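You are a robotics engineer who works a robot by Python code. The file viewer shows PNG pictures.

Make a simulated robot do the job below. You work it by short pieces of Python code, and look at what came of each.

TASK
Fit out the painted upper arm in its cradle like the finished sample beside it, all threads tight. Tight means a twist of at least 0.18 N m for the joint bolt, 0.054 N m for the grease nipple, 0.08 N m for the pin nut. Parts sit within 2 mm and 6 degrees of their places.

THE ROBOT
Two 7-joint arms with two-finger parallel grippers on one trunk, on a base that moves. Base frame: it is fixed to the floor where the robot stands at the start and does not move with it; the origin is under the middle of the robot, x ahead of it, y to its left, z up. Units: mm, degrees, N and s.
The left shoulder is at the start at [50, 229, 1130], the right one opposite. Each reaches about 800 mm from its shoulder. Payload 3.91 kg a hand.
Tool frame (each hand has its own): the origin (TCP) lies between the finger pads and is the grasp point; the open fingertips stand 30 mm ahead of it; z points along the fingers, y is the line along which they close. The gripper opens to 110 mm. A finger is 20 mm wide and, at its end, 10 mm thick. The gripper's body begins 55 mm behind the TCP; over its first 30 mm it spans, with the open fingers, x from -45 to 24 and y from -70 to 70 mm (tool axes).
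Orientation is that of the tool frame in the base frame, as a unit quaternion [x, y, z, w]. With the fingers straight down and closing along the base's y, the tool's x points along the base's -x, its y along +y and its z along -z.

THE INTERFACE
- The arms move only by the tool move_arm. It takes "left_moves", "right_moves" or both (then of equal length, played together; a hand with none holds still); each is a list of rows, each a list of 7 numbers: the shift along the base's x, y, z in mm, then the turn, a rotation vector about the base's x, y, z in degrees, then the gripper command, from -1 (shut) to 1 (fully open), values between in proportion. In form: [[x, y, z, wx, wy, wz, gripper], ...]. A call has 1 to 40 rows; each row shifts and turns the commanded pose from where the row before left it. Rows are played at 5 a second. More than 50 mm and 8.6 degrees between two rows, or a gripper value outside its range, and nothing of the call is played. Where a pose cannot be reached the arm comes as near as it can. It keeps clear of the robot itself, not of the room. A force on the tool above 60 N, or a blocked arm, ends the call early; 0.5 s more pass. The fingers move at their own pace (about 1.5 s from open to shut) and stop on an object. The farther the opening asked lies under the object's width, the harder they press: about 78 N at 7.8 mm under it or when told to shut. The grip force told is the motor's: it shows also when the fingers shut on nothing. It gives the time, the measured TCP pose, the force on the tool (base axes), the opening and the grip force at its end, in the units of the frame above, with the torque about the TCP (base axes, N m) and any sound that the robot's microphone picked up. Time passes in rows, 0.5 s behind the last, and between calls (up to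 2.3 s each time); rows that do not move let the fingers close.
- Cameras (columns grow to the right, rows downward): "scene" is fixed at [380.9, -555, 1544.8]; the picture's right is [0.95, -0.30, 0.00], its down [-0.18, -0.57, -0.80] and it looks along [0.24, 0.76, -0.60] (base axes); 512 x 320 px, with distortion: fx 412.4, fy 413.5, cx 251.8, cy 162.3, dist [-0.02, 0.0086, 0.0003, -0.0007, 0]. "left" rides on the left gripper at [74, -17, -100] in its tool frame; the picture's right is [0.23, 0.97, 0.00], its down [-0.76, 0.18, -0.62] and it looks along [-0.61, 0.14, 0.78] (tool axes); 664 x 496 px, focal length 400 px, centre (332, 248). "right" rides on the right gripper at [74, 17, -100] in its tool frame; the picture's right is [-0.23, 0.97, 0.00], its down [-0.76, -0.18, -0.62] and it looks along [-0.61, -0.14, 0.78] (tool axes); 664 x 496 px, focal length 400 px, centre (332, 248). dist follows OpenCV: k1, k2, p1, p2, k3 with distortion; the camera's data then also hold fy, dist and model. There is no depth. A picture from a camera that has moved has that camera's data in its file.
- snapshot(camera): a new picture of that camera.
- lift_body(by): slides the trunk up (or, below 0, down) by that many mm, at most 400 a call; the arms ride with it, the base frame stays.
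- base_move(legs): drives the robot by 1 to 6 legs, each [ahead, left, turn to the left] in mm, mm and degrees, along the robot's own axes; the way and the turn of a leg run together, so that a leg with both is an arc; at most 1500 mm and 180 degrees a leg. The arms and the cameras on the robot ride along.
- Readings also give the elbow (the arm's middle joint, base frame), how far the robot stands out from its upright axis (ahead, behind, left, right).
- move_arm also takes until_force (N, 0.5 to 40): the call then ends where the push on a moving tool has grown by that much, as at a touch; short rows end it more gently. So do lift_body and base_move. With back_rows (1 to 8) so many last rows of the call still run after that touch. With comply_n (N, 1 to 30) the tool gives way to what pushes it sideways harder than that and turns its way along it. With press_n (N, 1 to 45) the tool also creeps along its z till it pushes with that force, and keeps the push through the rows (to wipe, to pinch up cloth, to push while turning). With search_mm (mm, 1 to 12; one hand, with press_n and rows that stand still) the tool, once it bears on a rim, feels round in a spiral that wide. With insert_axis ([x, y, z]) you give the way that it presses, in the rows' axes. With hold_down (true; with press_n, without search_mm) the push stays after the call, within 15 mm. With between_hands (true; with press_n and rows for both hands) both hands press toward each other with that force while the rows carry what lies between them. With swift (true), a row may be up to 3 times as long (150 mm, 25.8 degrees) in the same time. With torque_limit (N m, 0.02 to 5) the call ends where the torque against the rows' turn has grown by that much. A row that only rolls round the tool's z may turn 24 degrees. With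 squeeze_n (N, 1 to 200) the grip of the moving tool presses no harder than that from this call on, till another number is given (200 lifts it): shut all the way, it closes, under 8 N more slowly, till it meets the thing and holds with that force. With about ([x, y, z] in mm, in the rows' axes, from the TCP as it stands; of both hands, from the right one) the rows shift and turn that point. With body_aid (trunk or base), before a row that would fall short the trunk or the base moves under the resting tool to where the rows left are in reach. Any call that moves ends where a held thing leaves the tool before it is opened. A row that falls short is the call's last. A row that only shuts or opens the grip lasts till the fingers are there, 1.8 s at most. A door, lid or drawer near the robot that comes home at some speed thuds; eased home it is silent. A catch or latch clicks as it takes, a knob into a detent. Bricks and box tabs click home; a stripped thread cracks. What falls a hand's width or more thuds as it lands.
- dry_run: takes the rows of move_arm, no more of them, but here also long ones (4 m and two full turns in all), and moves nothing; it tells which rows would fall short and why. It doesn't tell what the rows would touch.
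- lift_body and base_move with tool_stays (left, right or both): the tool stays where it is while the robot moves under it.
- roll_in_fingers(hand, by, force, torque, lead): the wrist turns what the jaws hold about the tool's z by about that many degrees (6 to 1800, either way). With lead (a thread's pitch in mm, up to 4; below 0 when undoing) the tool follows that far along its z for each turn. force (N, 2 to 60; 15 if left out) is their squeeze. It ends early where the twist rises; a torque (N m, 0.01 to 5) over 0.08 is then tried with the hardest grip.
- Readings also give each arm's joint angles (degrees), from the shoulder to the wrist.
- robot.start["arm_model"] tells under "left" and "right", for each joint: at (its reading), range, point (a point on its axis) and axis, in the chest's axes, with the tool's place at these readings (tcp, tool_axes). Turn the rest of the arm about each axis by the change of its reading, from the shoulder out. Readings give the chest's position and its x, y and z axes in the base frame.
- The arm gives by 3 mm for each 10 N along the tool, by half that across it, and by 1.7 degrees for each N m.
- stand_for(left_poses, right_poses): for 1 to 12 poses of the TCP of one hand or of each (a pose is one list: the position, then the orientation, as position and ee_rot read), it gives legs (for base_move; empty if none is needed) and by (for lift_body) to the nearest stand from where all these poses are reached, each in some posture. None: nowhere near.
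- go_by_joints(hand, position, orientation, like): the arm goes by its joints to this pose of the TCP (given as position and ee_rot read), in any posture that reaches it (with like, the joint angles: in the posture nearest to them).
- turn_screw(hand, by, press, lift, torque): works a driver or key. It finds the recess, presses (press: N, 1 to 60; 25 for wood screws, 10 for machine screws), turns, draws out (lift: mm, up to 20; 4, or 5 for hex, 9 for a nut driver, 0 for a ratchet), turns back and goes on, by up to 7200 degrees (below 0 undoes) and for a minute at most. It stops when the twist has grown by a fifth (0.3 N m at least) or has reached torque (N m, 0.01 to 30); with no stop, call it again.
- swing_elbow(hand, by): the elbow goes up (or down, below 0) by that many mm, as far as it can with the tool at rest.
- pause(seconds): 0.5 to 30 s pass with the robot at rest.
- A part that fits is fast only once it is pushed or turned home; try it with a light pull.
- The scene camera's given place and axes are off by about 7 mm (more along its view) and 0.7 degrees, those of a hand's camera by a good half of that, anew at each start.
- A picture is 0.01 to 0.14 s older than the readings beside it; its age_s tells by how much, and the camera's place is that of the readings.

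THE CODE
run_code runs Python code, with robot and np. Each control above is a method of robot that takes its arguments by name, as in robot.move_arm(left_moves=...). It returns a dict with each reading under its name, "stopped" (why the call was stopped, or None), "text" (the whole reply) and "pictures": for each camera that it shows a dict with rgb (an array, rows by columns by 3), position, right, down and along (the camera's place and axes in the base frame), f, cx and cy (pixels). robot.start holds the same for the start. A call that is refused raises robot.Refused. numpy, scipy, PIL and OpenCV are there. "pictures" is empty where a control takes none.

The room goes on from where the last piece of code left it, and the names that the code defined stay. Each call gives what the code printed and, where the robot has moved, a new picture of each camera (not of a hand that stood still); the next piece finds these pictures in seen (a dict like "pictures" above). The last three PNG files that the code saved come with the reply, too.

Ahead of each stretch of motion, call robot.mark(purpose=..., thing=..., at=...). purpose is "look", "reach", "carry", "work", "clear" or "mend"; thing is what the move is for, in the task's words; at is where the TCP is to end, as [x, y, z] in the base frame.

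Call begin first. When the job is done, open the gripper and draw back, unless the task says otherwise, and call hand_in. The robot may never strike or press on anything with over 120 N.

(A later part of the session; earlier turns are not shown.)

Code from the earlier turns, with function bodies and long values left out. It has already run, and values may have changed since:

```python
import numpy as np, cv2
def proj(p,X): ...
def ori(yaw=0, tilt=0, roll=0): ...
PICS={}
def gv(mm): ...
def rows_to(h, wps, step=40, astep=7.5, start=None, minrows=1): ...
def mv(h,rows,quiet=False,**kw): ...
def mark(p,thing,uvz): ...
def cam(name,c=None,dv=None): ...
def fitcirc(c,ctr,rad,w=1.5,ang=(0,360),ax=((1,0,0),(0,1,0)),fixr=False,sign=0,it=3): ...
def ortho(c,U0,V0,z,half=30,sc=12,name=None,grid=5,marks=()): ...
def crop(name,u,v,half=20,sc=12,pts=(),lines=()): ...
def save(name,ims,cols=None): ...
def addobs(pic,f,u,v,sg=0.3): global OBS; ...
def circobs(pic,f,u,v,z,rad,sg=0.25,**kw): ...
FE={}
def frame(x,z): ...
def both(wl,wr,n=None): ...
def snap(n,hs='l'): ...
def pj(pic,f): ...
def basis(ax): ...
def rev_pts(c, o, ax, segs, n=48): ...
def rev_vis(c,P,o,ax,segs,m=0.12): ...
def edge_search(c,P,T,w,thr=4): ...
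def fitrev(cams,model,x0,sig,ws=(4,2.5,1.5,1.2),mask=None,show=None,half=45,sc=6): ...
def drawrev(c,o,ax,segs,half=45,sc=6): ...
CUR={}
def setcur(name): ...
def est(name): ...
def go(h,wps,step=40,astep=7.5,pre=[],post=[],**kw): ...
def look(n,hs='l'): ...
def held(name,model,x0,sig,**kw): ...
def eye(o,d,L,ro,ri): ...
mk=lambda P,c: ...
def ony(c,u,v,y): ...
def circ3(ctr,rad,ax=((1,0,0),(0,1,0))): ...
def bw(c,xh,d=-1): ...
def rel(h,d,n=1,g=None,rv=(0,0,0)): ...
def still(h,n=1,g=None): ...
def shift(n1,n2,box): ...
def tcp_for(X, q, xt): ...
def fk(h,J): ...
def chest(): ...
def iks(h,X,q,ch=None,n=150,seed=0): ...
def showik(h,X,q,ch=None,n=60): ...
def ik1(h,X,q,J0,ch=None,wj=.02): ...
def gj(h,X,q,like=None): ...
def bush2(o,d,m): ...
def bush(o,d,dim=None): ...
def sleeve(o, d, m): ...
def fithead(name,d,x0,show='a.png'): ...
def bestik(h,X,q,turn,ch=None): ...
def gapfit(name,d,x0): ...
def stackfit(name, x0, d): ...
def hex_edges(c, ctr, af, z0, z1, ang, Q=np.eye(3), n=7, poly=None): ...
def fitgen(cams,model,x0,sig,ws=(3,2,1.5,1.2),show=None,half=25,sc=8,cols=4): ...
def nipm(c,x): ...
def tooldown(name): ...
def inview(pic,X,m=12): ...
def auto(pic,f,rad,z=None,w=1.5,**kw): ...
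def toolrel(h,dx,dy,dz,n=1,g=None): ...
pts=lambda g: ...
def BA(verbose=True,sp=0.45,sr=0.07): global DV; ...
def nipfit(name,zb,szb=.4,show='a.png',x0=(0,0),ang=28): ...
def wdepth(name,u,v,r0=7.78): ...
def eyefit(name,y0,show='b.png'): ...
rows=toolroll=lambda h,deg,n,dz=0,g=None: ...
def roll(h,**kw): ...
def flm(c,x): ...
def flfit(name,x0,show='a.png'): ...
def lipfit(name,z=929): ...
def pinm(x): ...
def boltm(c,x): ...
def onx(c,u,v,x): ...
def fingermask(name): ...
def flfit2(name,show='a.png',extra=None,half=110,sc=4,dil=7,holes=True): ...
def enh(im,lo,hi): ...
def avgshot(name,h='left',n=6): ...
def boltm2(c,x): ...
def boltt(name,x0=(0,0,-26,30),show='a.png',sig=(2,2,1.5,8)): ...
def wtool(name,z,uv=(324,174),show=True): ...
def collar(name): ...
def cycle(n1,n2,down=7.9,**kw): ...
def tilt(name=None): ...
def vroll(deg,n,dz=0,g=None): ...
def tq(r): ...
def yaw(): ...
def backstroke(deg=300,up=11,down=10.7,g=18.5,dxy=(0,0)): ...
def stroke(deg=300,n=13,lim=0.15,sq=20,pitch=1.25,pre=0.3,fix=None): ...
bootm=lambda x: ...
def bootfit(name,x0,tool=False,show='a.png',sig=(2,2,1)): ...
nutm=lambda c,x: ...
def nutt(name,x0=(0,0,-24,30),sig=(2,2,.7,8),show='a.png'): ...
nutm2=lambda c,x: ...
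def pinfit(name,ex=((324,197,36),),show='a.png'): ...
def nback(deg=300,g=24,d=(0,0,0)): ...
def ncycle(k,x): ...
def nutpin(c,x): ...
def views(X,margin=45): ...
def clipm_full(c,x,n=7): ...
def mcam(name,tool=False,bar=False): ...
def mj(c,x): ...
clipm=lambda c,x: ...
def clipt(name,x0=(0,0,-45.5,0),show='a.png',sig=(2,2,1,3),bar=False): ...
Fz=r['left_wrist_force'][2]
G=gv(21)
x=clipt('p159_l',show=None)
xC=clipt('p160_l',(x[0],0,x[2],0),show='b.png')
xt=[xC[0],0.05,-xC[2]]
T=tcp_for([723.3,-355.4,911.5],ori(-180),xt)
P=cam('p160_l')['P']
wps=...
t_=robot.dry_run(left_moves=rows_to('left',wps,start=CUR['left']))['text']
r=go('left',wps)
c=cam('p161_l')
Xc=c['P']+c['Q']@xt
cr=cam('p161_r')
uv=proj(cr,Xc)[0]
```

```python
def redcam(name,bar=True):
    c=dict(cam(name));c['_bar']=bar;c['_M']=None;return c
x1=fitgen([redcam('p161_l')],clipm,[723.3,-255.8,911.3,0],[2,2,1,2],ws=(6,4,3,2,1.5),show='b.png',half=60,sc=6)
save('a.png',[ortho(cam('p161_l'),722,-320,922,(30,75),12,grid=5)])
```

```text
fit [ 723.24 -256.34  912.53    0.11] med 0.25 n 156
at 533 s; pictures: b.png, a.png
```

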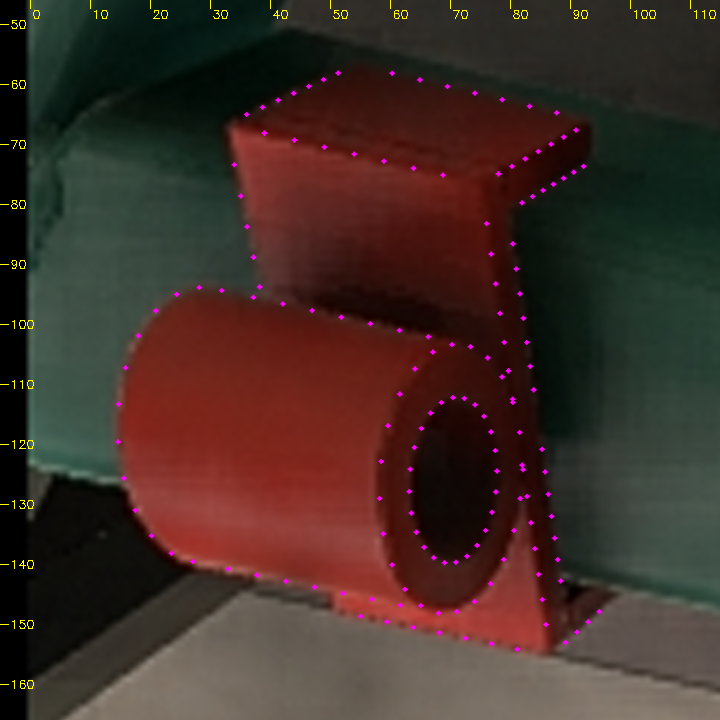

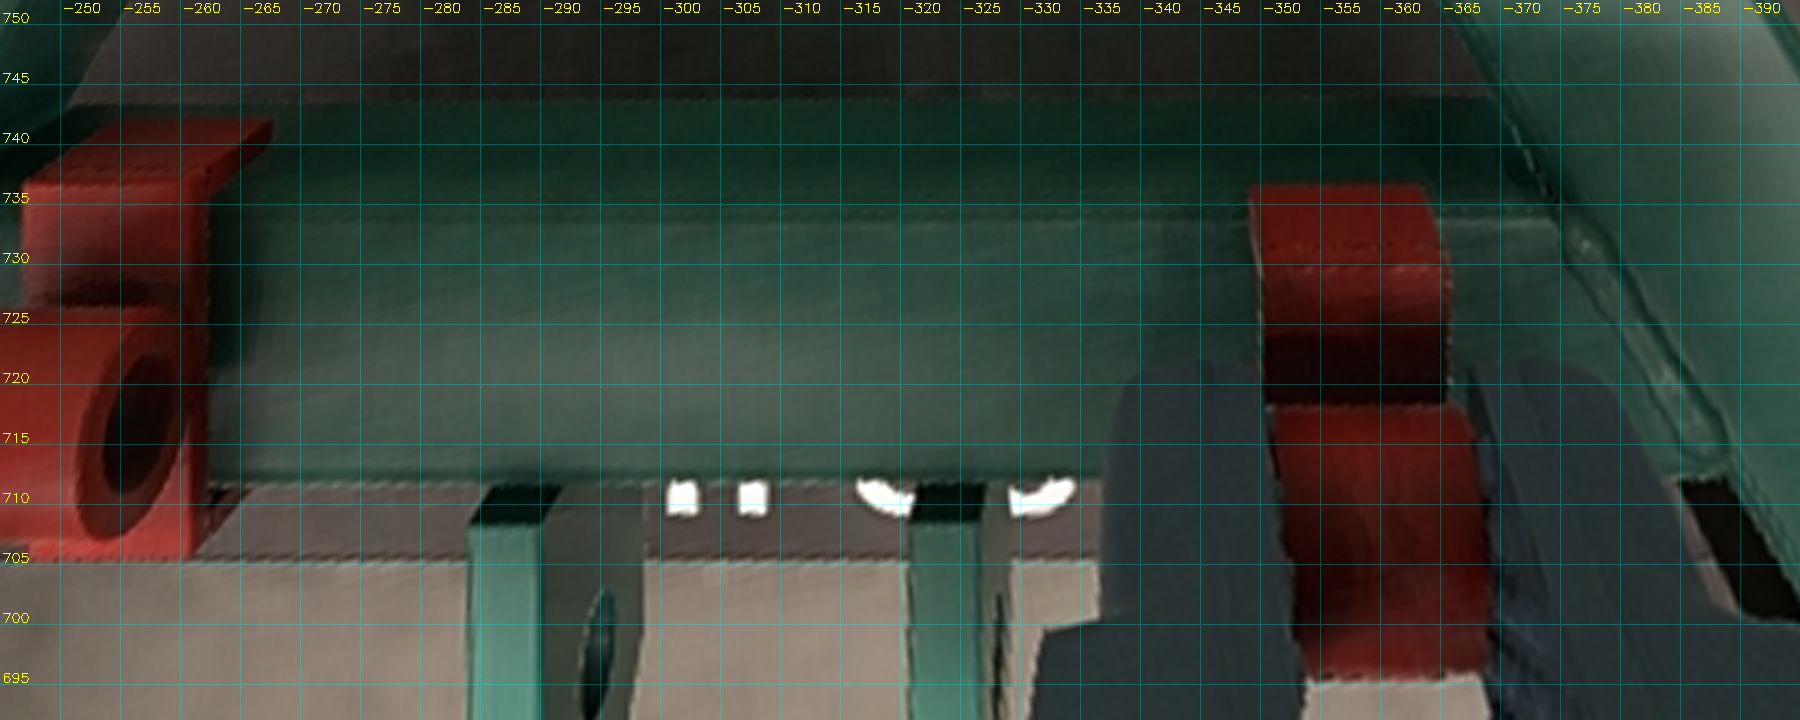

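```python
mark('work','hose clip',(723.2,-356,957.6))
CUR.clear()
r=mv('left',rel('left',(0.4,0,-3),1)+rel('left',(0,0,-16),14),until_force=4.5)
look('p162','lr')
c=cam('p162_l');Xc=c['P']+c['Q']@xt;print(Xc,yaw(),tilt('p162_l'))
x1=fitgen([redcam('p162_l')],clipm,[723.3,-255.8,911.5,0],[2,2,1,2],ws=(6,4,3,2,1.5))
cr=cam('p162_r');uv=proj(cr,Xc)[0]
save('a.png',[ortho(c,722,-335,922,(30,60),9,grid=5),crop('p162_r',uv[0],uv[1]-3,(28,25),10)],2)
```

```text
left UVz [ 722.35 -355.7   957.8 ] rotvec [  -0.25    0.6  -179.99] F [-0.45 -0.04 -0.3 ] T [-0.06  0.02  0.  ] gap 13.6 gf 45.6 elbow [ 724.    -57.72 1169.9 ] J [84.5, 18.6, -93.6, 105.2, 83.8, -86.5, -85.7]
t 536.3 stopped stopped in row 13 (left hand): the force on the tool changed by as much as was asked; the commanded pose now lies on the row's line, as far along as the tool got chest [ 341.61 -320.51 1200.4 ]
  > left joints allow a turn about the tool's z of: [80.0, -260.0]
  > heard: snap
  > stopped in row 13 (left hand): the force on the tool changed by as much as was asked; the commanded pose now lies on the row's line, as far along as the tool got
p162 l pic pose [ 724.35 -356.3   957.96] [  -0.32    0.54 -179.95]
p162 r pic pose [ 841.02 -551.11 1060.36] [ 50.81  62.5  -66.62]
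[ 723.58 -355.76  911.72] -179.98614203772584 [-0.36 -0.18 -0.  ]
fit [ 722.95 -256.13  911.39    0.17] med 0.21 n 139
at 536 s; pictures: scene, left
```

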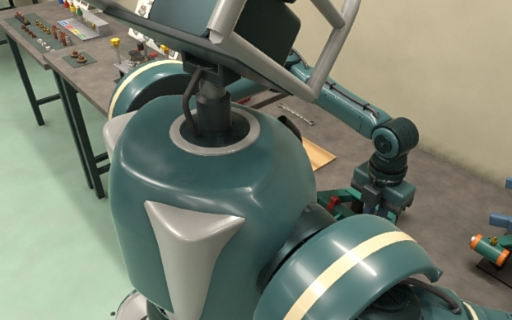

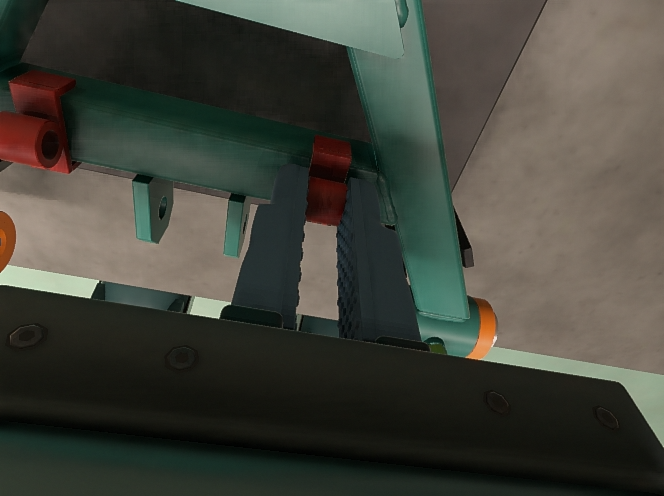

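```python
CUR.clear()
r=mv('left',rel('left',(0,0,2.0),2)+still('left',2))
wm=lambda x:([x[0],x[1],x[2]],[0,0,1],[(0,x[3],x[4],x[4],x[5])])
for n in ('p132_l','p130_l','p115_l'):
    xw=fitrev([cam(n)],wm,[862.9,106.4,846.2,6.5,18.7,10.6],[2,2,.05,2,1,1],show='b.png' if n=='p132_l' else None,half=60,sc=6)
print(views([784.4,25.3,875],30)[:20])
save('a.png',[crop('p138_l',98,250,(70,70),5),crop('p140_l',85,260,(70,70),5),crop('p130_l',298,290,(70,70),5),crop('p150_r',372,20,(30,30),10),crop('p133_r',372,20,(30,30),10)],3)
```

```text
left UVz [ 722.39 -355.61  957.8 ] rotvec [  -0.46    0.46 -179.96] F [-1.53 -2.72 -7.7 ] T [-0.09  0.02  0.03] gap 13.6 gf 45.9 elbow [ 728.83  -56.97 1168.4 ] J [84.4, 18.7, -93.6, 105.4, 83.8, -86.5, -85.7]
t 537.2 stopped None chest [ 341.91 -320.84 1200.4 ]
  > left_mean force: [-0.26, -2.91, -7.83]
  > right_mean force: [0.3, 0.02, 0.0]
  > left joints allow a turn about the tool's z of: [80.0, -260.0]
fit [861.56 106.9  846.2    7.7   18.72  11.27] med 0.23 n 166
fit [862.86 107.37 846.2    7.34  18.49  10.41] med 0.21 n 157
fit [862.94 107.24 846.2    7.24  19.03  10.88] med 0.16 n 155
[(156, 'p138_l', 92, 264), (169, 'p115_l', 385, 299), (169, 'p116_l', 384, 303), (170, 'p29_l', 563, 341), (171, 'p30_l', 557, 345), (173, 'p31_l', 557, 348), (177, 'p114_l', 381, 285), (192, 'p32_l', 536, 304), (264, 'p3_l', 568, 229), (485, 'p1_l', 270, 133), (490, 'p0_r', 612, 239), (575, 'p0_l', 221, 230)]
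at 537 s; pictures: scene, b.png
```

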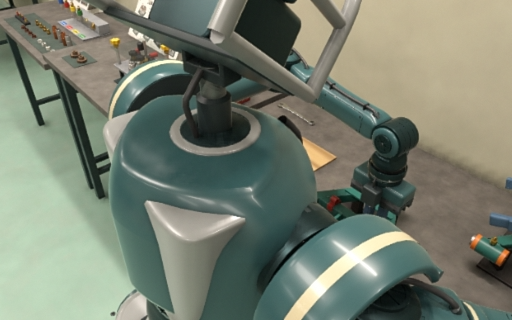

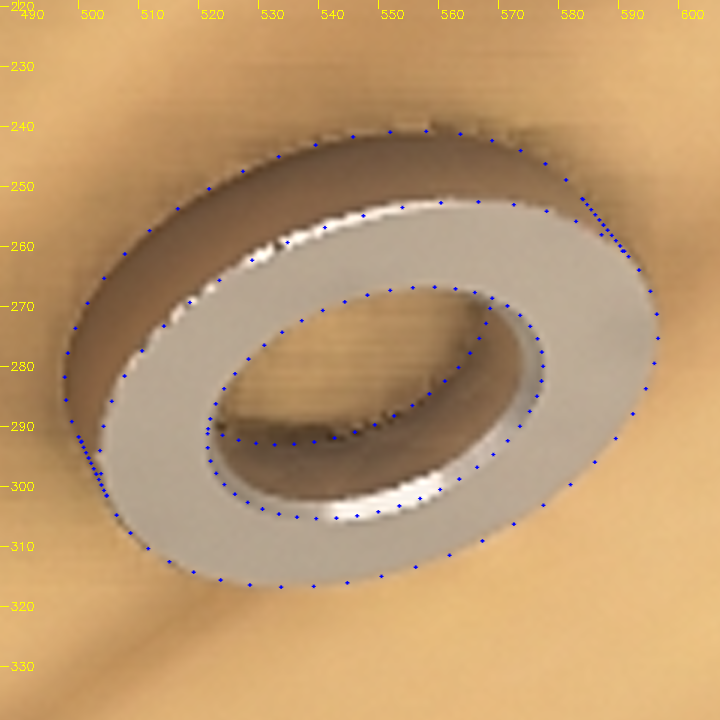

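```python
mark('clear','hose clip',(723,-355.6,1000))
G=gv(21);CUR.clear()
r=mv('left',rel('left',(0,0,-2.2),1,G)+still('left',1,G)+rel('left',(0,0,8),1,G)+rel('left',(0,0,30),1,G),quiet=True)
look('p163','lr')
mark('reach','large washer',(862.8,107,877.7))
r=go('left',[((742,-295,1005),ori(-171),gv(30),32),((850,65,975),ori(-116),gv(50),45),((862.8,107,940),ori(-110),gv(50),30),((862.8,107,898),ori(-110),gv(50),21)],astep=8.4)
look('p164')
def wfit(name,x0,tool=False,show='b.png',sig=(2,2,.7,.5,.2,.3)):
    c=tooldown(name) if tool else cam(name);M=mcam(name)['_M']
    def mask(P,c):
        uv=np.clip(np.round(proj(c,P)).astype(int),0,[663,495]);return M[uv[:,1],uv[:,0]]==0
    return fitrev([c],wm,list(x0)+[7.5,19,10.8],sig,mask=mask,show=show,half=70,sc=6)
x=wfit('p164_l',[862.8,107,846.2]);print(cam('p164_l')['P'])
save('c.png',[PICS['p163_l']['rgb'],crop('p138_l',98,250,(70,70),3),crop('p133_r',372,20,(30,30),8)],3)
```

```text
p163 l pic pose [ 722.73 -355.99  998.37] [  -0.41    0.35 -179.96]
p163 r pic pose [ 841.13 -551.05 1060.17] [ 50.81  62.51 -66.62]
left UVz [862.02 107.72 898.  ] rotvec [   0.21    0.37 -110.22] F [ 1.39 -0.02 -0.2 ] T [-0.04  0.01 -0.03] gap 49.6 gf 0.1 elbow [ 579.79  167.29 1165.8 ] J [77.0, 69.5, -92.5, 77.9, 88.3, -74.7, -94.3]
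t 542.0 stopped None chest [ 341.89 -319.54 1197.7 ]
  > left joints allow a turn about the tool's z of: [70.0, -260.0]
p164 l pic pose [863.55 106.86 897.03] [   0.21    0.25 -110.14]
fit [862.57 107.21 846.15   8.08  18.65  11.32] med 0.08 n 168
[862.78 107.29 897.51]
at 542 s; pictures: scene, left, b.png, c.png
```

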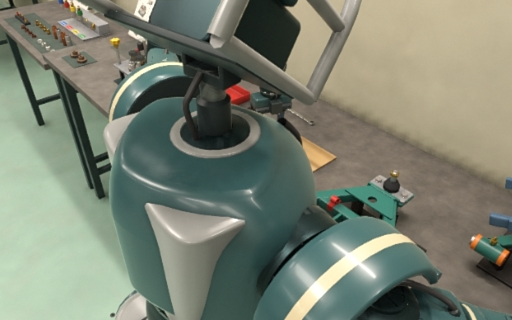

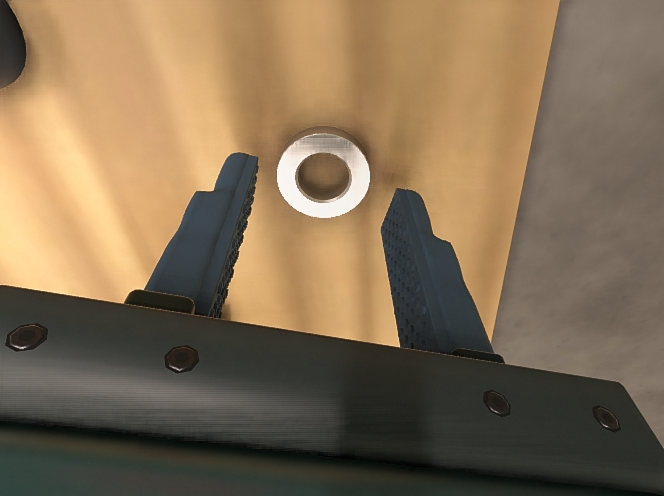

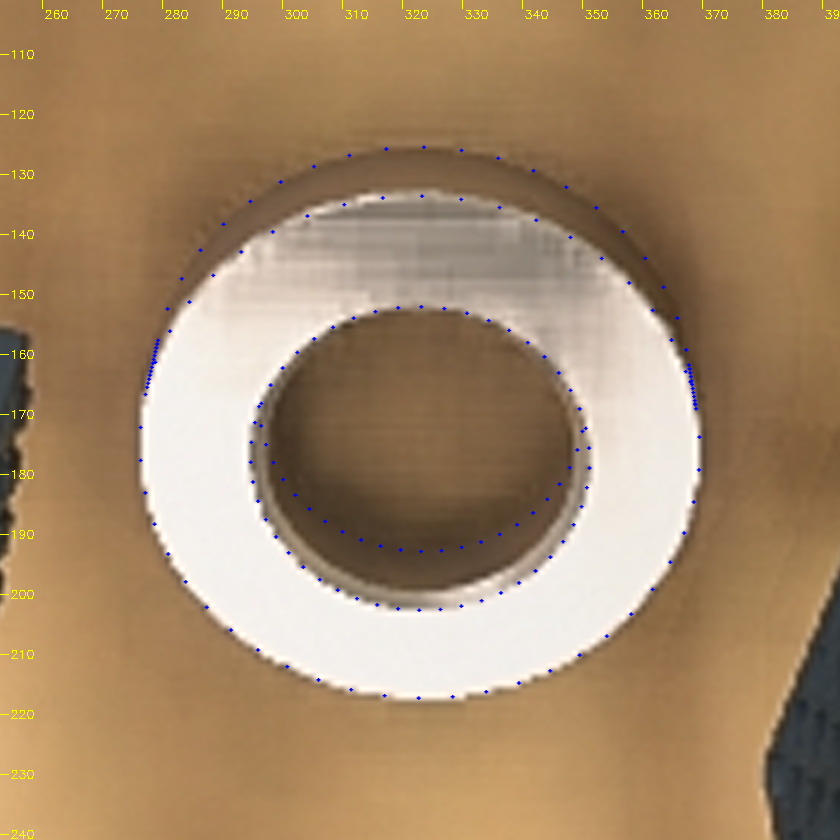

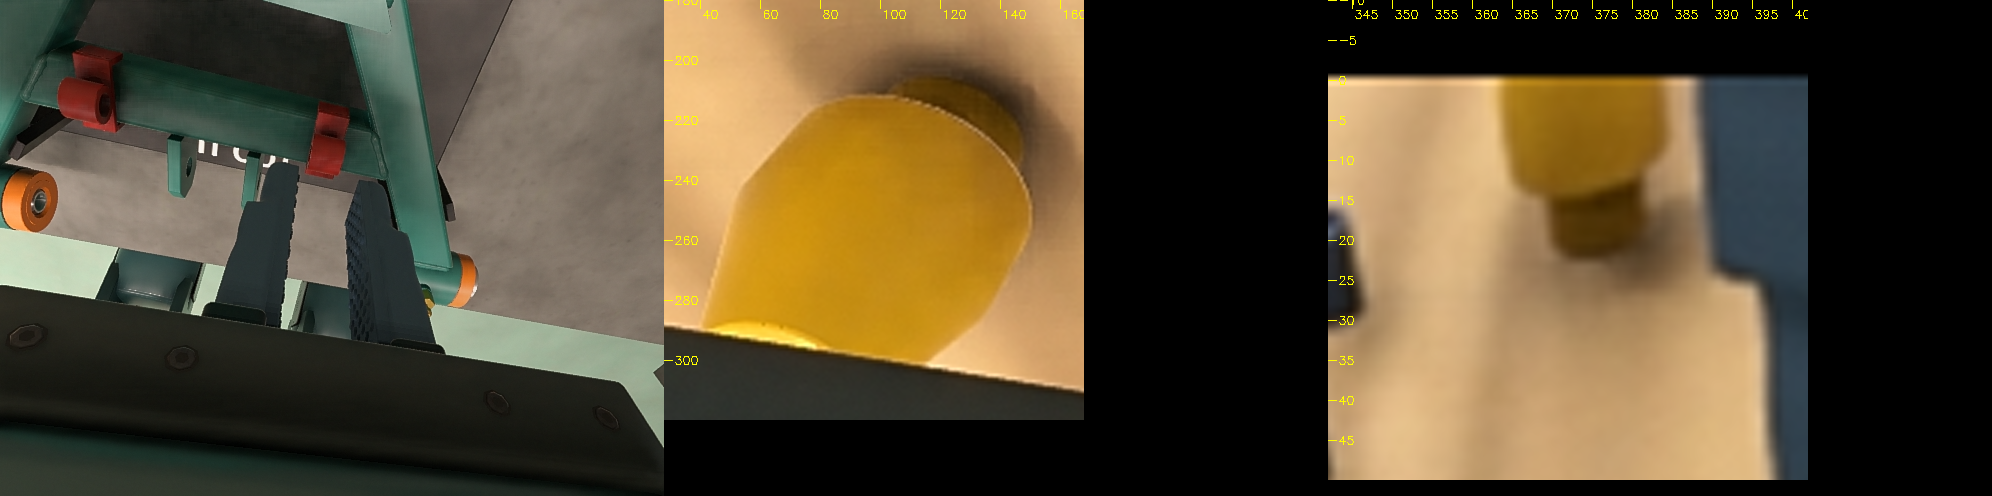

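```python
CUR.clear()
r=mv('left',rel('left',(-0.2,0,-13.5),2,gv(45))+rel('left',(0,0,-5.4),2,gv(45)),quiet=True)
snap('p165')
def wfit(name,x0,tool=False,show='b.png',sig=(2,2,1)):
    c=tooldown(name) if tool else cam(name);M=mcam(name)['_M']
    def mask(P,c):
        uv=np.clip(np.round(proj(c,P)).astype(int),0,[663,495]);return M[uv[:,1],uv[:,0]]==0
    return fitrev([c],lambda x:wm([x[0],x[1],x[2],8.08,18.65,11.32]),list(x0),sig,mask=mask,show=show,half=70,sc=6)
x=wfit('p165_l',[0,0,-32.4],tool=True,show=None)
assert abs(x[0])<2.5 and abs(x[1])<2.5 and -34.5<x[2]<-30.5
r=mv('left',still('left',1,-1),squeeze_n=25)
look('p166');xW=wfit('p166_l',[x[0],0,x[2]],tool=True,show=None)
assert 35<r['left_finger_gap']<39
xt=[xW[0],-xW[1],-xW[2]]
T=tcp_for([794,-305.6,926.3],ori(-165),xt);print(T)
P=cam('p166_l')['P']
wps=[((P[0],P[1],905),ori(-110),-1,14),((855,60,975),ori(-116),-1,35),((800,-260,995),ori(-159),-1,42),((T[0],T[1],988),ori(-165),-1,24),((T[0],T[1],966),ori(-165),-1,11)]
mark('carry','large washer',T)
r=go('left',wps)
look('p167','lr')
xW=wfit('p167_l',xW,tool=True,show='b.png');xt=[xW[0],-xW[1],-xW[2]]
c=cam('p167_l');Xc=c['P']+c['Q']@xt;print(Xc,yaw(),tilt('p167_l'))
save('c.png',crop('p167_l',323,190,(65,65),7,lines=[proj(c,circ3([794,-305.6,926.4],10.5))]))
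```

```text
p165 l pic pose [862.83 106.41 879.8 ] [   0.21    0.29 -110.17]
fit [ -0.35   0.58 -33.79] med 0.17 n 162
left UVz [863.08 107.94 879.7 ] rotvec [   0.32    0.21 -110.22] F [ 0.26 -0.43 -0.6 ] T [ 0.01 -0.03 -0.01] gap 36.6 gf 19.5 elbow [ 580.9   161.77 1165.5 ] J [75.2, 68.2, -93.9, 76.0, 88.5, -71.5, -94.7]
t 544.4 stopped None chest [ 341.26 -319.5  1200.8 ]
  > left_mean force: [0.04, 0.13, 0.0]
  > right_mean force: [-0.1, -0.29, -0.07]
  > left joints allow a turn about the tool's z of: [70.0, -260.0]
p166 l pic pose [862.86 106.43 879.78] [   0.22    0.3  -110.16]
fit [ -0.29  -0.02 -33.64] med 0.17 n 157
[ 794.28 -305.5   959.94]
left UVz [ 793.31 -305.53  965.7 ] rotvec [  -0.49    0.1  -164.8 ] F [ 0.63 -0.04 -0.3 ] T [ 0.01 -0.04 -0.01] gap 36.6 gf 19.7 elbow [ 716.97  -16.38 1172.3 ] J [84.2, 26.5, -91.4, 98.1, 84.5, -86.9, -85.7]
t 548.2 stopped None chest [ 341.93 -318.37 1202.3 ]
  > left joints allow a turn about the tool's z of: [80.0, -260.0]
p167 l pic pose [ 793.34 -305.59  964.7 ] [  -0.33    0.25 -164.71]
p167 r pic pose [ 841.17 -551.07 1060.34] [ 50.81  62.49 -66.62]
fit [  0.1   -0.01 -33.1 ] med 0.27 n 148
[ 793.25 -305.5   932.1 ] -164.803732822156 [-0.08 -0.3  -0.  ]
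at 548 s; pictures: scene, left, b.png, c.png
```

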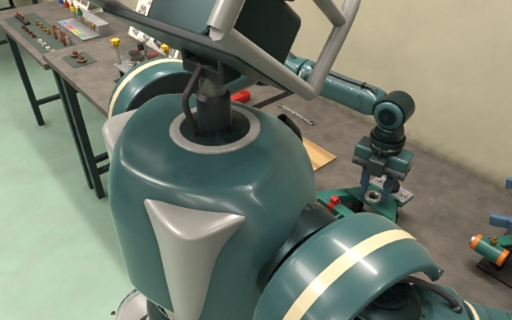

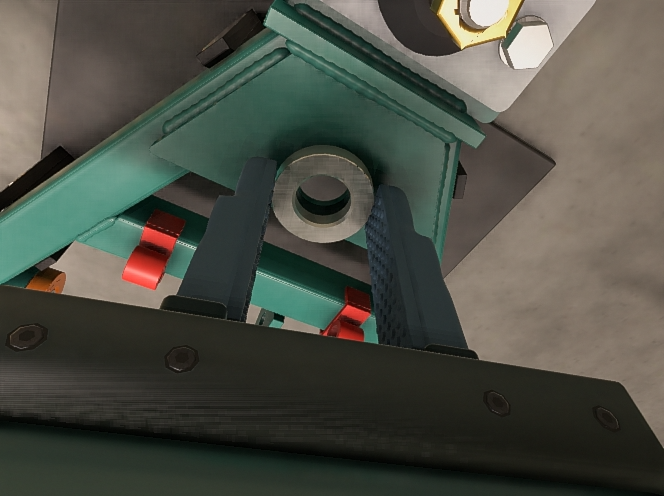

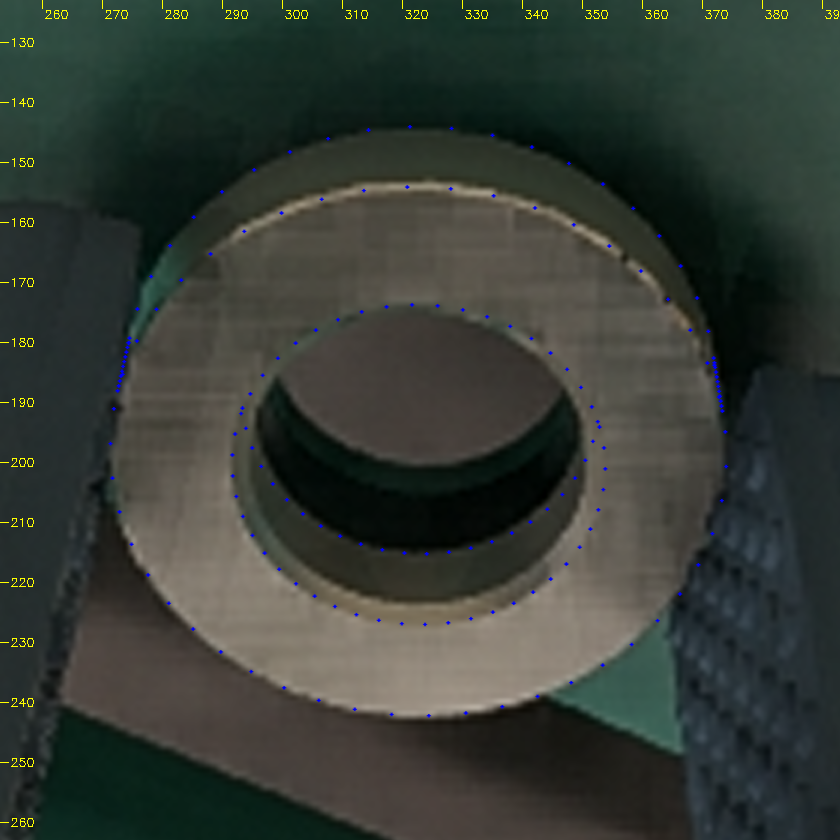

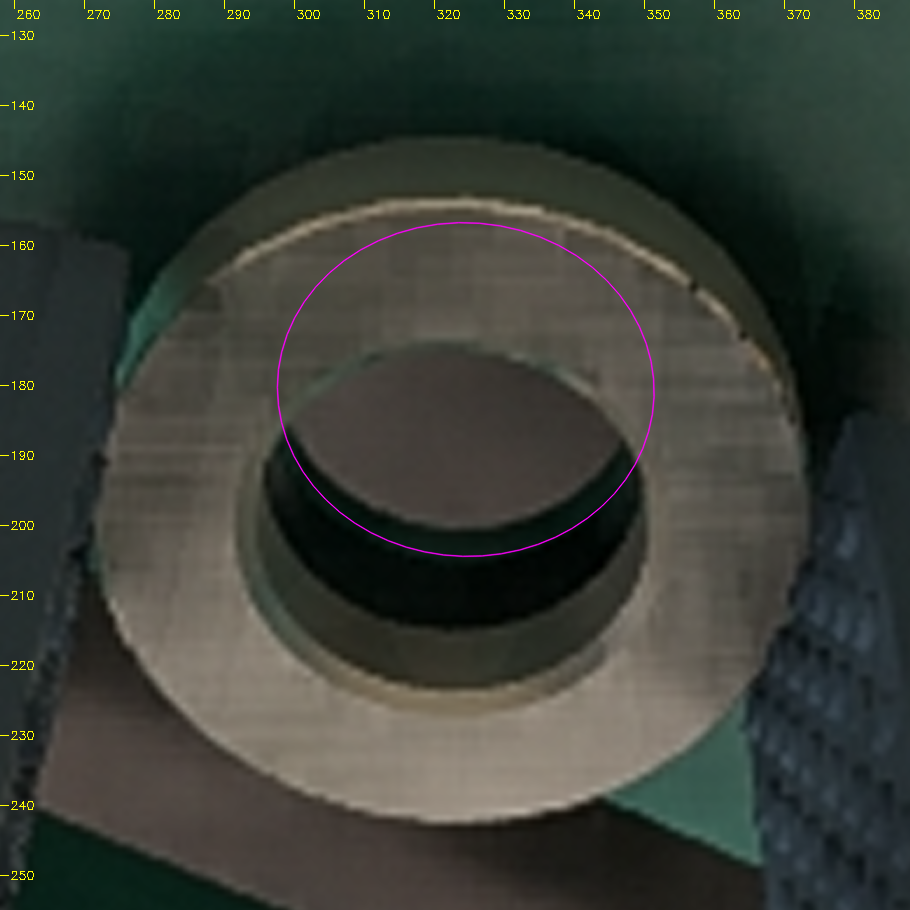

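```python
xt=[-0.25,0,33.6];c=cam('p167_l');Xc=c['P']+c['Q']@xt
Gx,rr,e=fitcirc(c,[794,-305.6,923.4],10.5,w=.9,ang=(140,250),fixr=True,sign=-1);print(Gx,e,Xc)
d=(Gx-Xc)[:2]*.8
CUR.clear()
r=mv('left',rel('left',(d[0],d[1],-3),1)+rel('left',(0,0,-5),8),until_force=2)
look('p168','lr')
c=cam('p168_l');Xc=c['P']+c['Q']@xt
Gx,rr,e=fitcirc(c,[794,-305.6,Xc[2]-3],10.5,w=1.5,ang=(140,250),fixr=True,sign=-1);print(Gx,e,Xc)
save('c.png',crop('p168_l',323,195,(60,55),8,lines=[proj(c,circ3(Gx,10.5))]))
```

```text
[ 793.86 -305.26  923.4 ] 0.05410821501185126 [ 792.91 -305.58  931.6 ]
left UVz [ 794.37 -305.31  960.1 ] rotvec [  -0.33    0.06 -164.8 ] F [ 0.07 -0.35  0.9 ] T [-0.05  0.01 -0.02] gap 36.6 gf 19.8 elbow [ 717.02  -14.67 1168.6 ] J [83.8, 26.4, -91.6, 97.7, 84.1, -86.5, -86.0]
t 550.0 stopped stopped in row 6 (left hand): the force on the tool changed by as much as was asked; the commanded pose now lies on the row's line, as far along as the tool got chest [ 341.84 -318.34 1202.3 ]
  > left joints allow a turn about the tool's z of: [80.0, -260.0]
  > stopped in row 6 (left hand): the force on the tool changed by as much as was asked; the commanded pose now lies on the row's line, as far along as the tool got
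p168 l pic pose [ 795.71 -305.25  960.58] [  -0.39    0.16 -164.64]
p168 r pic pose [ 841.02 -551.11 1060.26] [ 50.81  62.5  -66.62]
[ 794.9  -304.9   923.74] 0.004747339115553473 [ 794.65 -305.32  926.74]
at 550 s; pictures: scene, left, c.png
```

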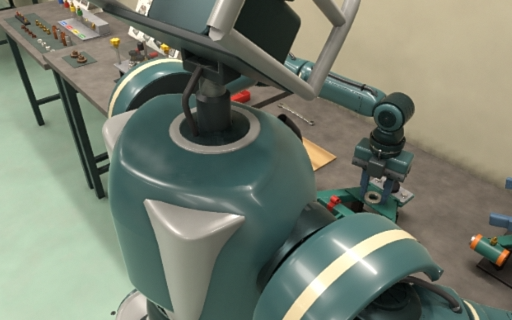

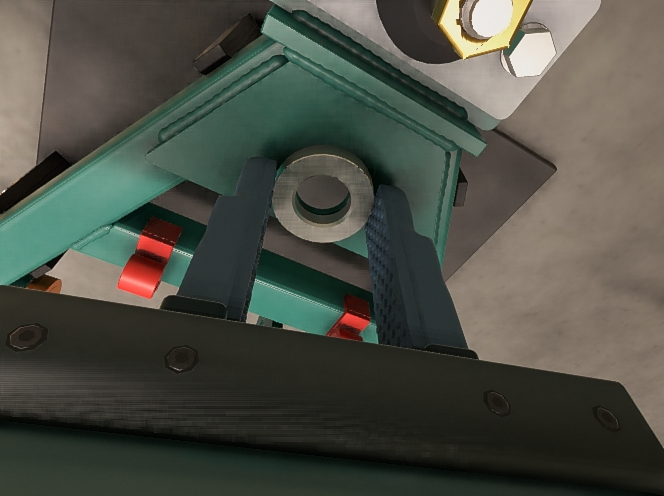

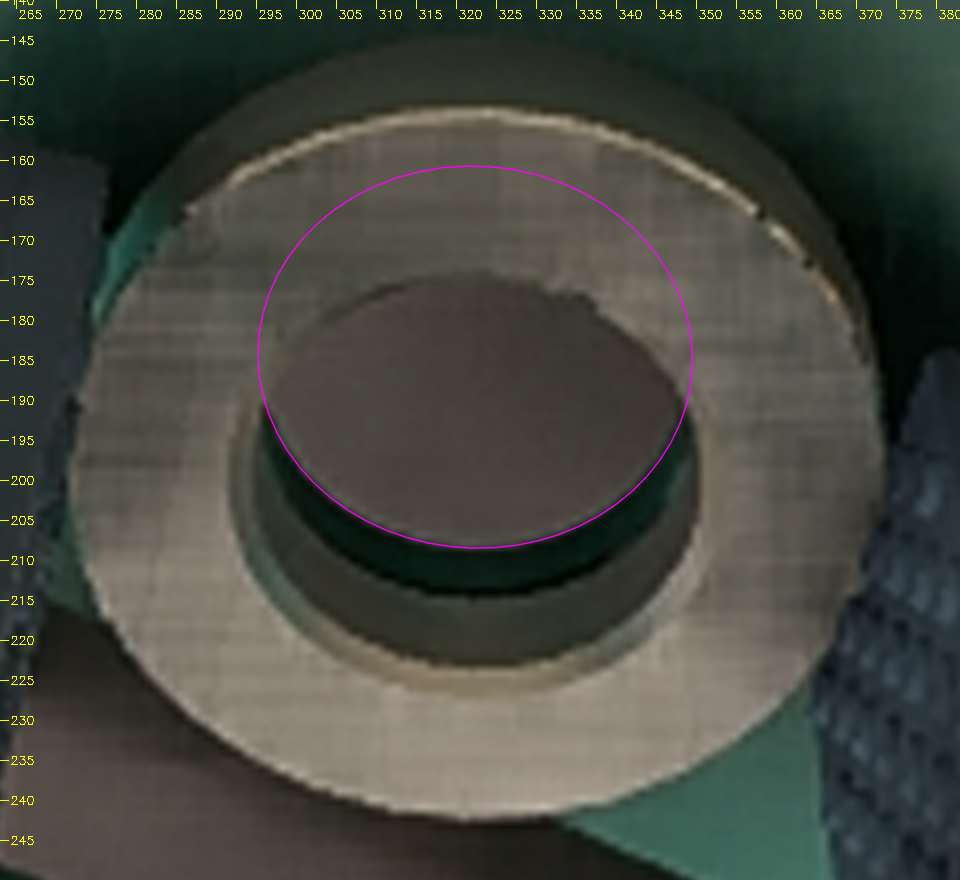

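```python
mark('clear','large washer',(794.5,-305.3,995))
G=gv(46);CUR.clear()
r=mv('left',still('left',2,G)+rel('left',(0,0,8),1,G)+rel('left',(0,0,26),1,G),quiet=True)
look('p169','lr')
mark('reach','bump stop',(784.4,25.3,895))
r=go('left',[((792,-240,1002),ori(-157),G,32),((785,0,975),ori(-118),G,42),((784.4,25.3,955),ori(-113),G,25),((784.4,25.3,935),ori(-113),G,10)],astep=8.4)
look('p170')
ym=lambda x:([x[0],x[1],x[2]],[0,0,1],[(0,x[3],x[6],x[6],0),(x[3],x[4],x[7],x[7],0),(x[4],x[5],x[7],x[8],0)])
def ymask(name):
    M=mcam(name)['_M']
    def mask(P,c):
        uv=np.clip(np.round(proj(c,P)).astype(int),0,[663,495]);return M[uv[:,1],uv[:,0]]==0
    return mask
x=fitrev([cam('p170_l')],ym,[784.4,25.3,846.2,14,33,51.4,10,16,10],[2,2,.05,3,3,.7,1,1.5,1.5],mask=ymask('p170_l'),ws=(6,4,2.5,1.5,1.2),show='b.png',half=75,sc=6);print(cam('p170_l')['P'])
save('c.png',PICS['p169_l']['rgb'])
```

```text
p169 l pic pose [ 793.39 -306.03  996.27] [  -0.44    0.03 -164.72]
p169 r pic pose [ 841.15 -551.06 1060.25] [ 50.81  62.5  -66.62]
left UVz [785.46  26.6  934.  ] rotvec [   0.03    0.13 -113.13] F [ 0.41 -0.06 -0.3 ] T [-0.02 -0.01  0.  ] gap 45.9 gf 0.1 elbow [ 539.61  186.65 1187.1 ] J [78.0, 77.8, -91.0, 107.1, 83.7, -78.8, -76.0]
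t 554.3 stopped None chest [ 341.92 -318.15 1201.9 ]
  > left joints allow a turn about the tool's z of: [90.0, -240.0]
p170 l pic pose [785.52  26.19 933.37] [  -0.03    0.19 -112.96]
fit [783.35  25.64 846.2   15.41  29.52  51.45  10.44  16.01   8.98] med 0.08 n 181
[785.49  26.4  933.68]
at 554 s; pictures: scene, left, b.png, c.png
```

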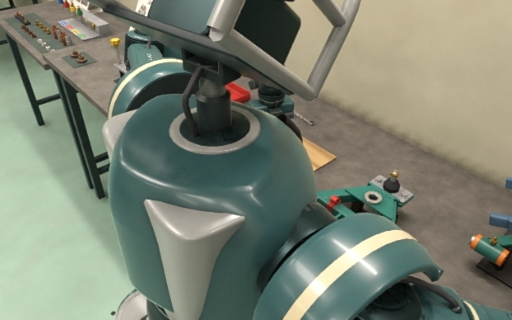

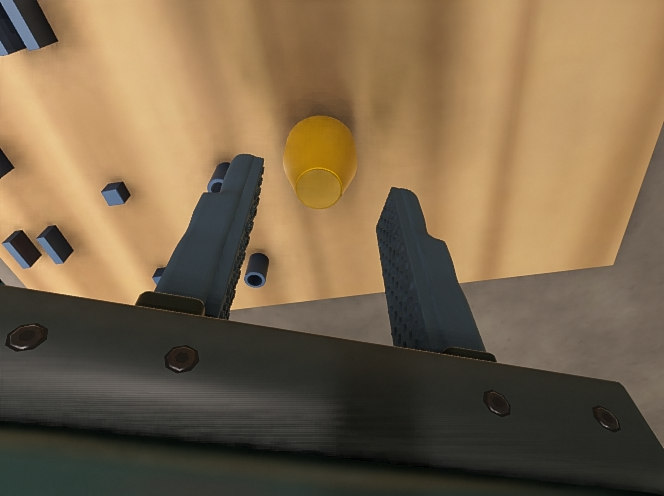

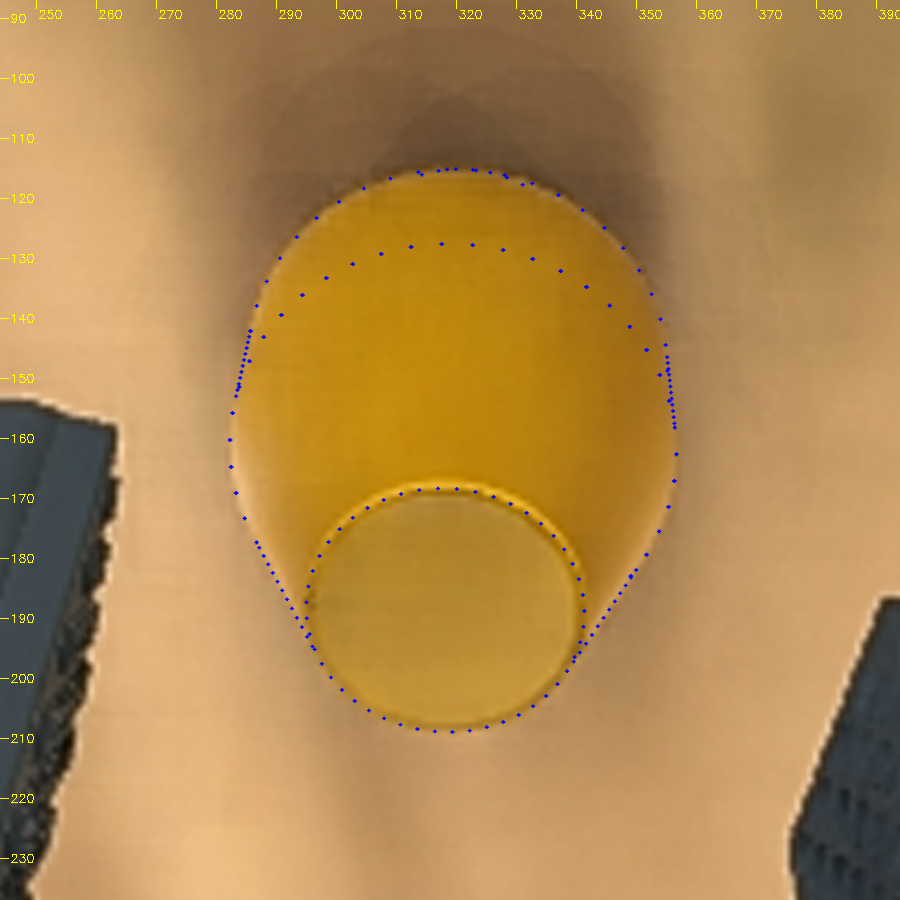

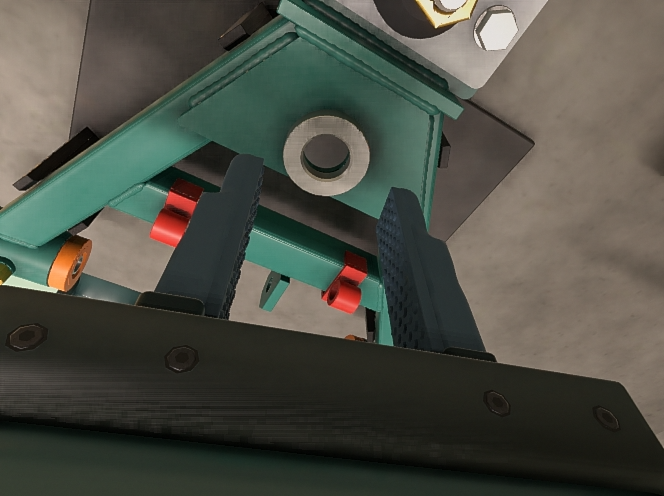

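```python
YS=list(x[3:])
def yfit(name,x0,tool=True,show='b.png',sig=(2,2,1)):
    return fitrev([tooldown(name) if tool else cam(name)],lambda x:ym(list(x)+YS),list(x0),sig,mask=ymask(name),ws=(5,3,2,1.5,1.2),show=show,half=80,sc=5)
CUR.clear()
r=mv('left',rel('left',(-1.8,-0.6,-30),3,gv(41))+rel('left',(0,0,-8.8),2,gv(41)),quiet=True)
snap('p171');x=yfit('p171_l',[0,0,-48.6],show=None)
assert abs(x[0])<2.5 and abs(x[1])<2 and -51<x[2]<-46
r=mv('left',still('left',1,-1),squeeze_n=45)
look('p172');xY=yfit('p172_l',[x[0],0,x[2]])
```

```text
p171 l pic pose [783.37  22.99 895.2 ] [   0.11    0.26 -112.98]
fit [  0.6    0.28 -49.82] med 0.1 n 164
left UVz [783.91  25.17 895.1 ] rotvec [   0.05    0.27 -113.21] F [-0.28 -0.43  0.  ] T [-0.01 -0.03 -0.01] gap 30.1 gf 45.5 elbow [ 546.16  184.97 1173.3 ] J [73.7, 76.3, -92.7, 105.3, 81.0, -73.4, -75.4]
t 557.2 stopped None chest [ 341.84 -318.34 1201.9 ]
  > left_mean force: [0.06, 0.11, -0.01]
  > right_mean force: [0.05, 0.06, -0.09]
  > left joints allow a turn about the tool's z of: [90.0, -240.0]
p172 l pic pose [783.39  22.99 895.2 ] [   0.12    0.25 -112.98]
fit [  0.61  -0.11 -49.69] med 0.09 n 142
at 557 s; pictures: scene, left, b.png
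```

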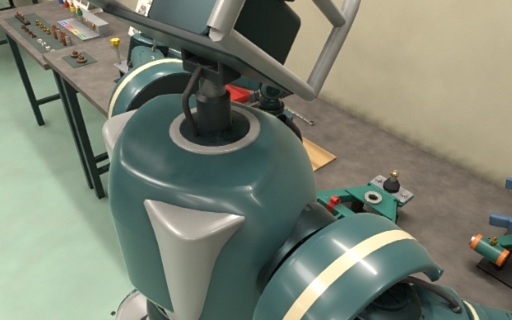

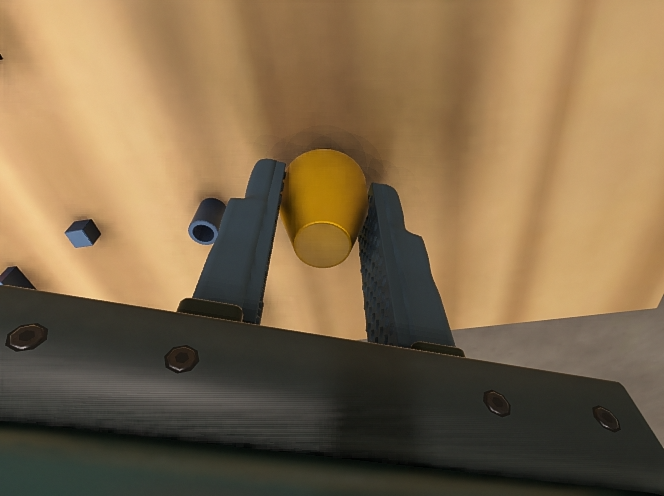

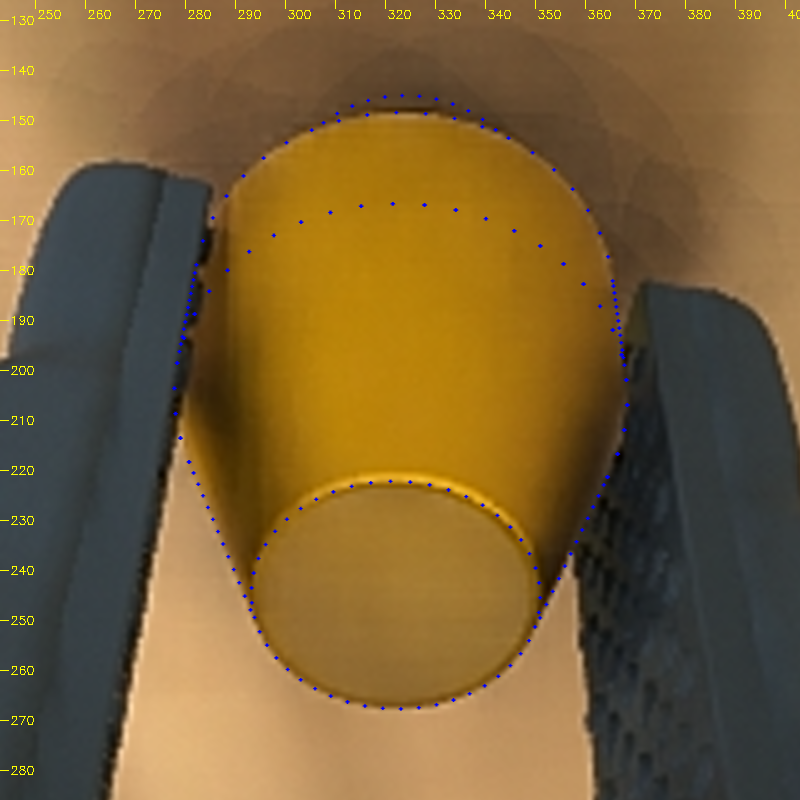

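```python
xt=[0.7,0.1,49.4]
T=tcp_for([794,-305.5,919.2],ori(-165),xt);print(T)
P=cam('p172_l')['P']
wps=[((P[0],P[1],925),ori(-113),-1,15),((785,-20,995),ori(-120),-1,35),((792,-265,1018),ori(-160),-1,40),((T[0],T[1],1010),ori(-165),-1,21),((T[0],T[1],992),ori(-165),-1,9)]
mark('carry','bump stop',T)
r=go('left',wps)
look('p173','lr')
xY=yfit('p173_l',xY,show=None)
c=cam('p173_l');Xc=c['P']+c['Q']@xt;print(Xc,yaw(),tilt('p173_l'))
cr=cam('p173_r');uv=proj(cr,Xc)[0]
save('c.png',[crop('p173_l',323,160,(60,55),7,lines=[proj(c,circ3([794,-305.5,934.5],18.65)),proj(c,circ3([794,-305.5,926.4],18.65))]),crop('p173_r',uv[0],uv[1],(32,32),12,lines=[proj(cr,circ3(Xc,10)),proj(cr,circ3([794,-305.5,934.5],18.65))])],2)
```

```text
[ 793.3  -305.58  968.6 ]
left UVz [ 792.45 -304.21  991.5 ] rotvec [   0.13   -0.19 -164.8 ] F [-0.15  0.17 -0.5 ] T [ 0.02 -0.01  0.01] gap 30.1 gf 46.2 elbow [ 719.95  -14.34 1180.6 ] J [85.4, 27.0, -88.5, 99.1, 85.8, -89.8, -85.6]
t 560.8 stopped None chest [ 341.52 -320.47 1203.8 ]
  > left joints allow a turn about the tool's z of: [80.0, -260.0]
p173 l pic pose [ 792.98 -306.11  991.54] [   0.01   -0.15 -164.95]
p173 r pic pose [ 841.13 -551.15 1060.35] [ 50.81  62.49 -66.62]
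fit [  0.61  -0.11 -49.71] med 0.18 n 162
[ 793.47 -305.17  942.12] -164.80395318134174 [0.11 0.06 0.  ]
at 561 s; pictures: scene, left, c.png
```

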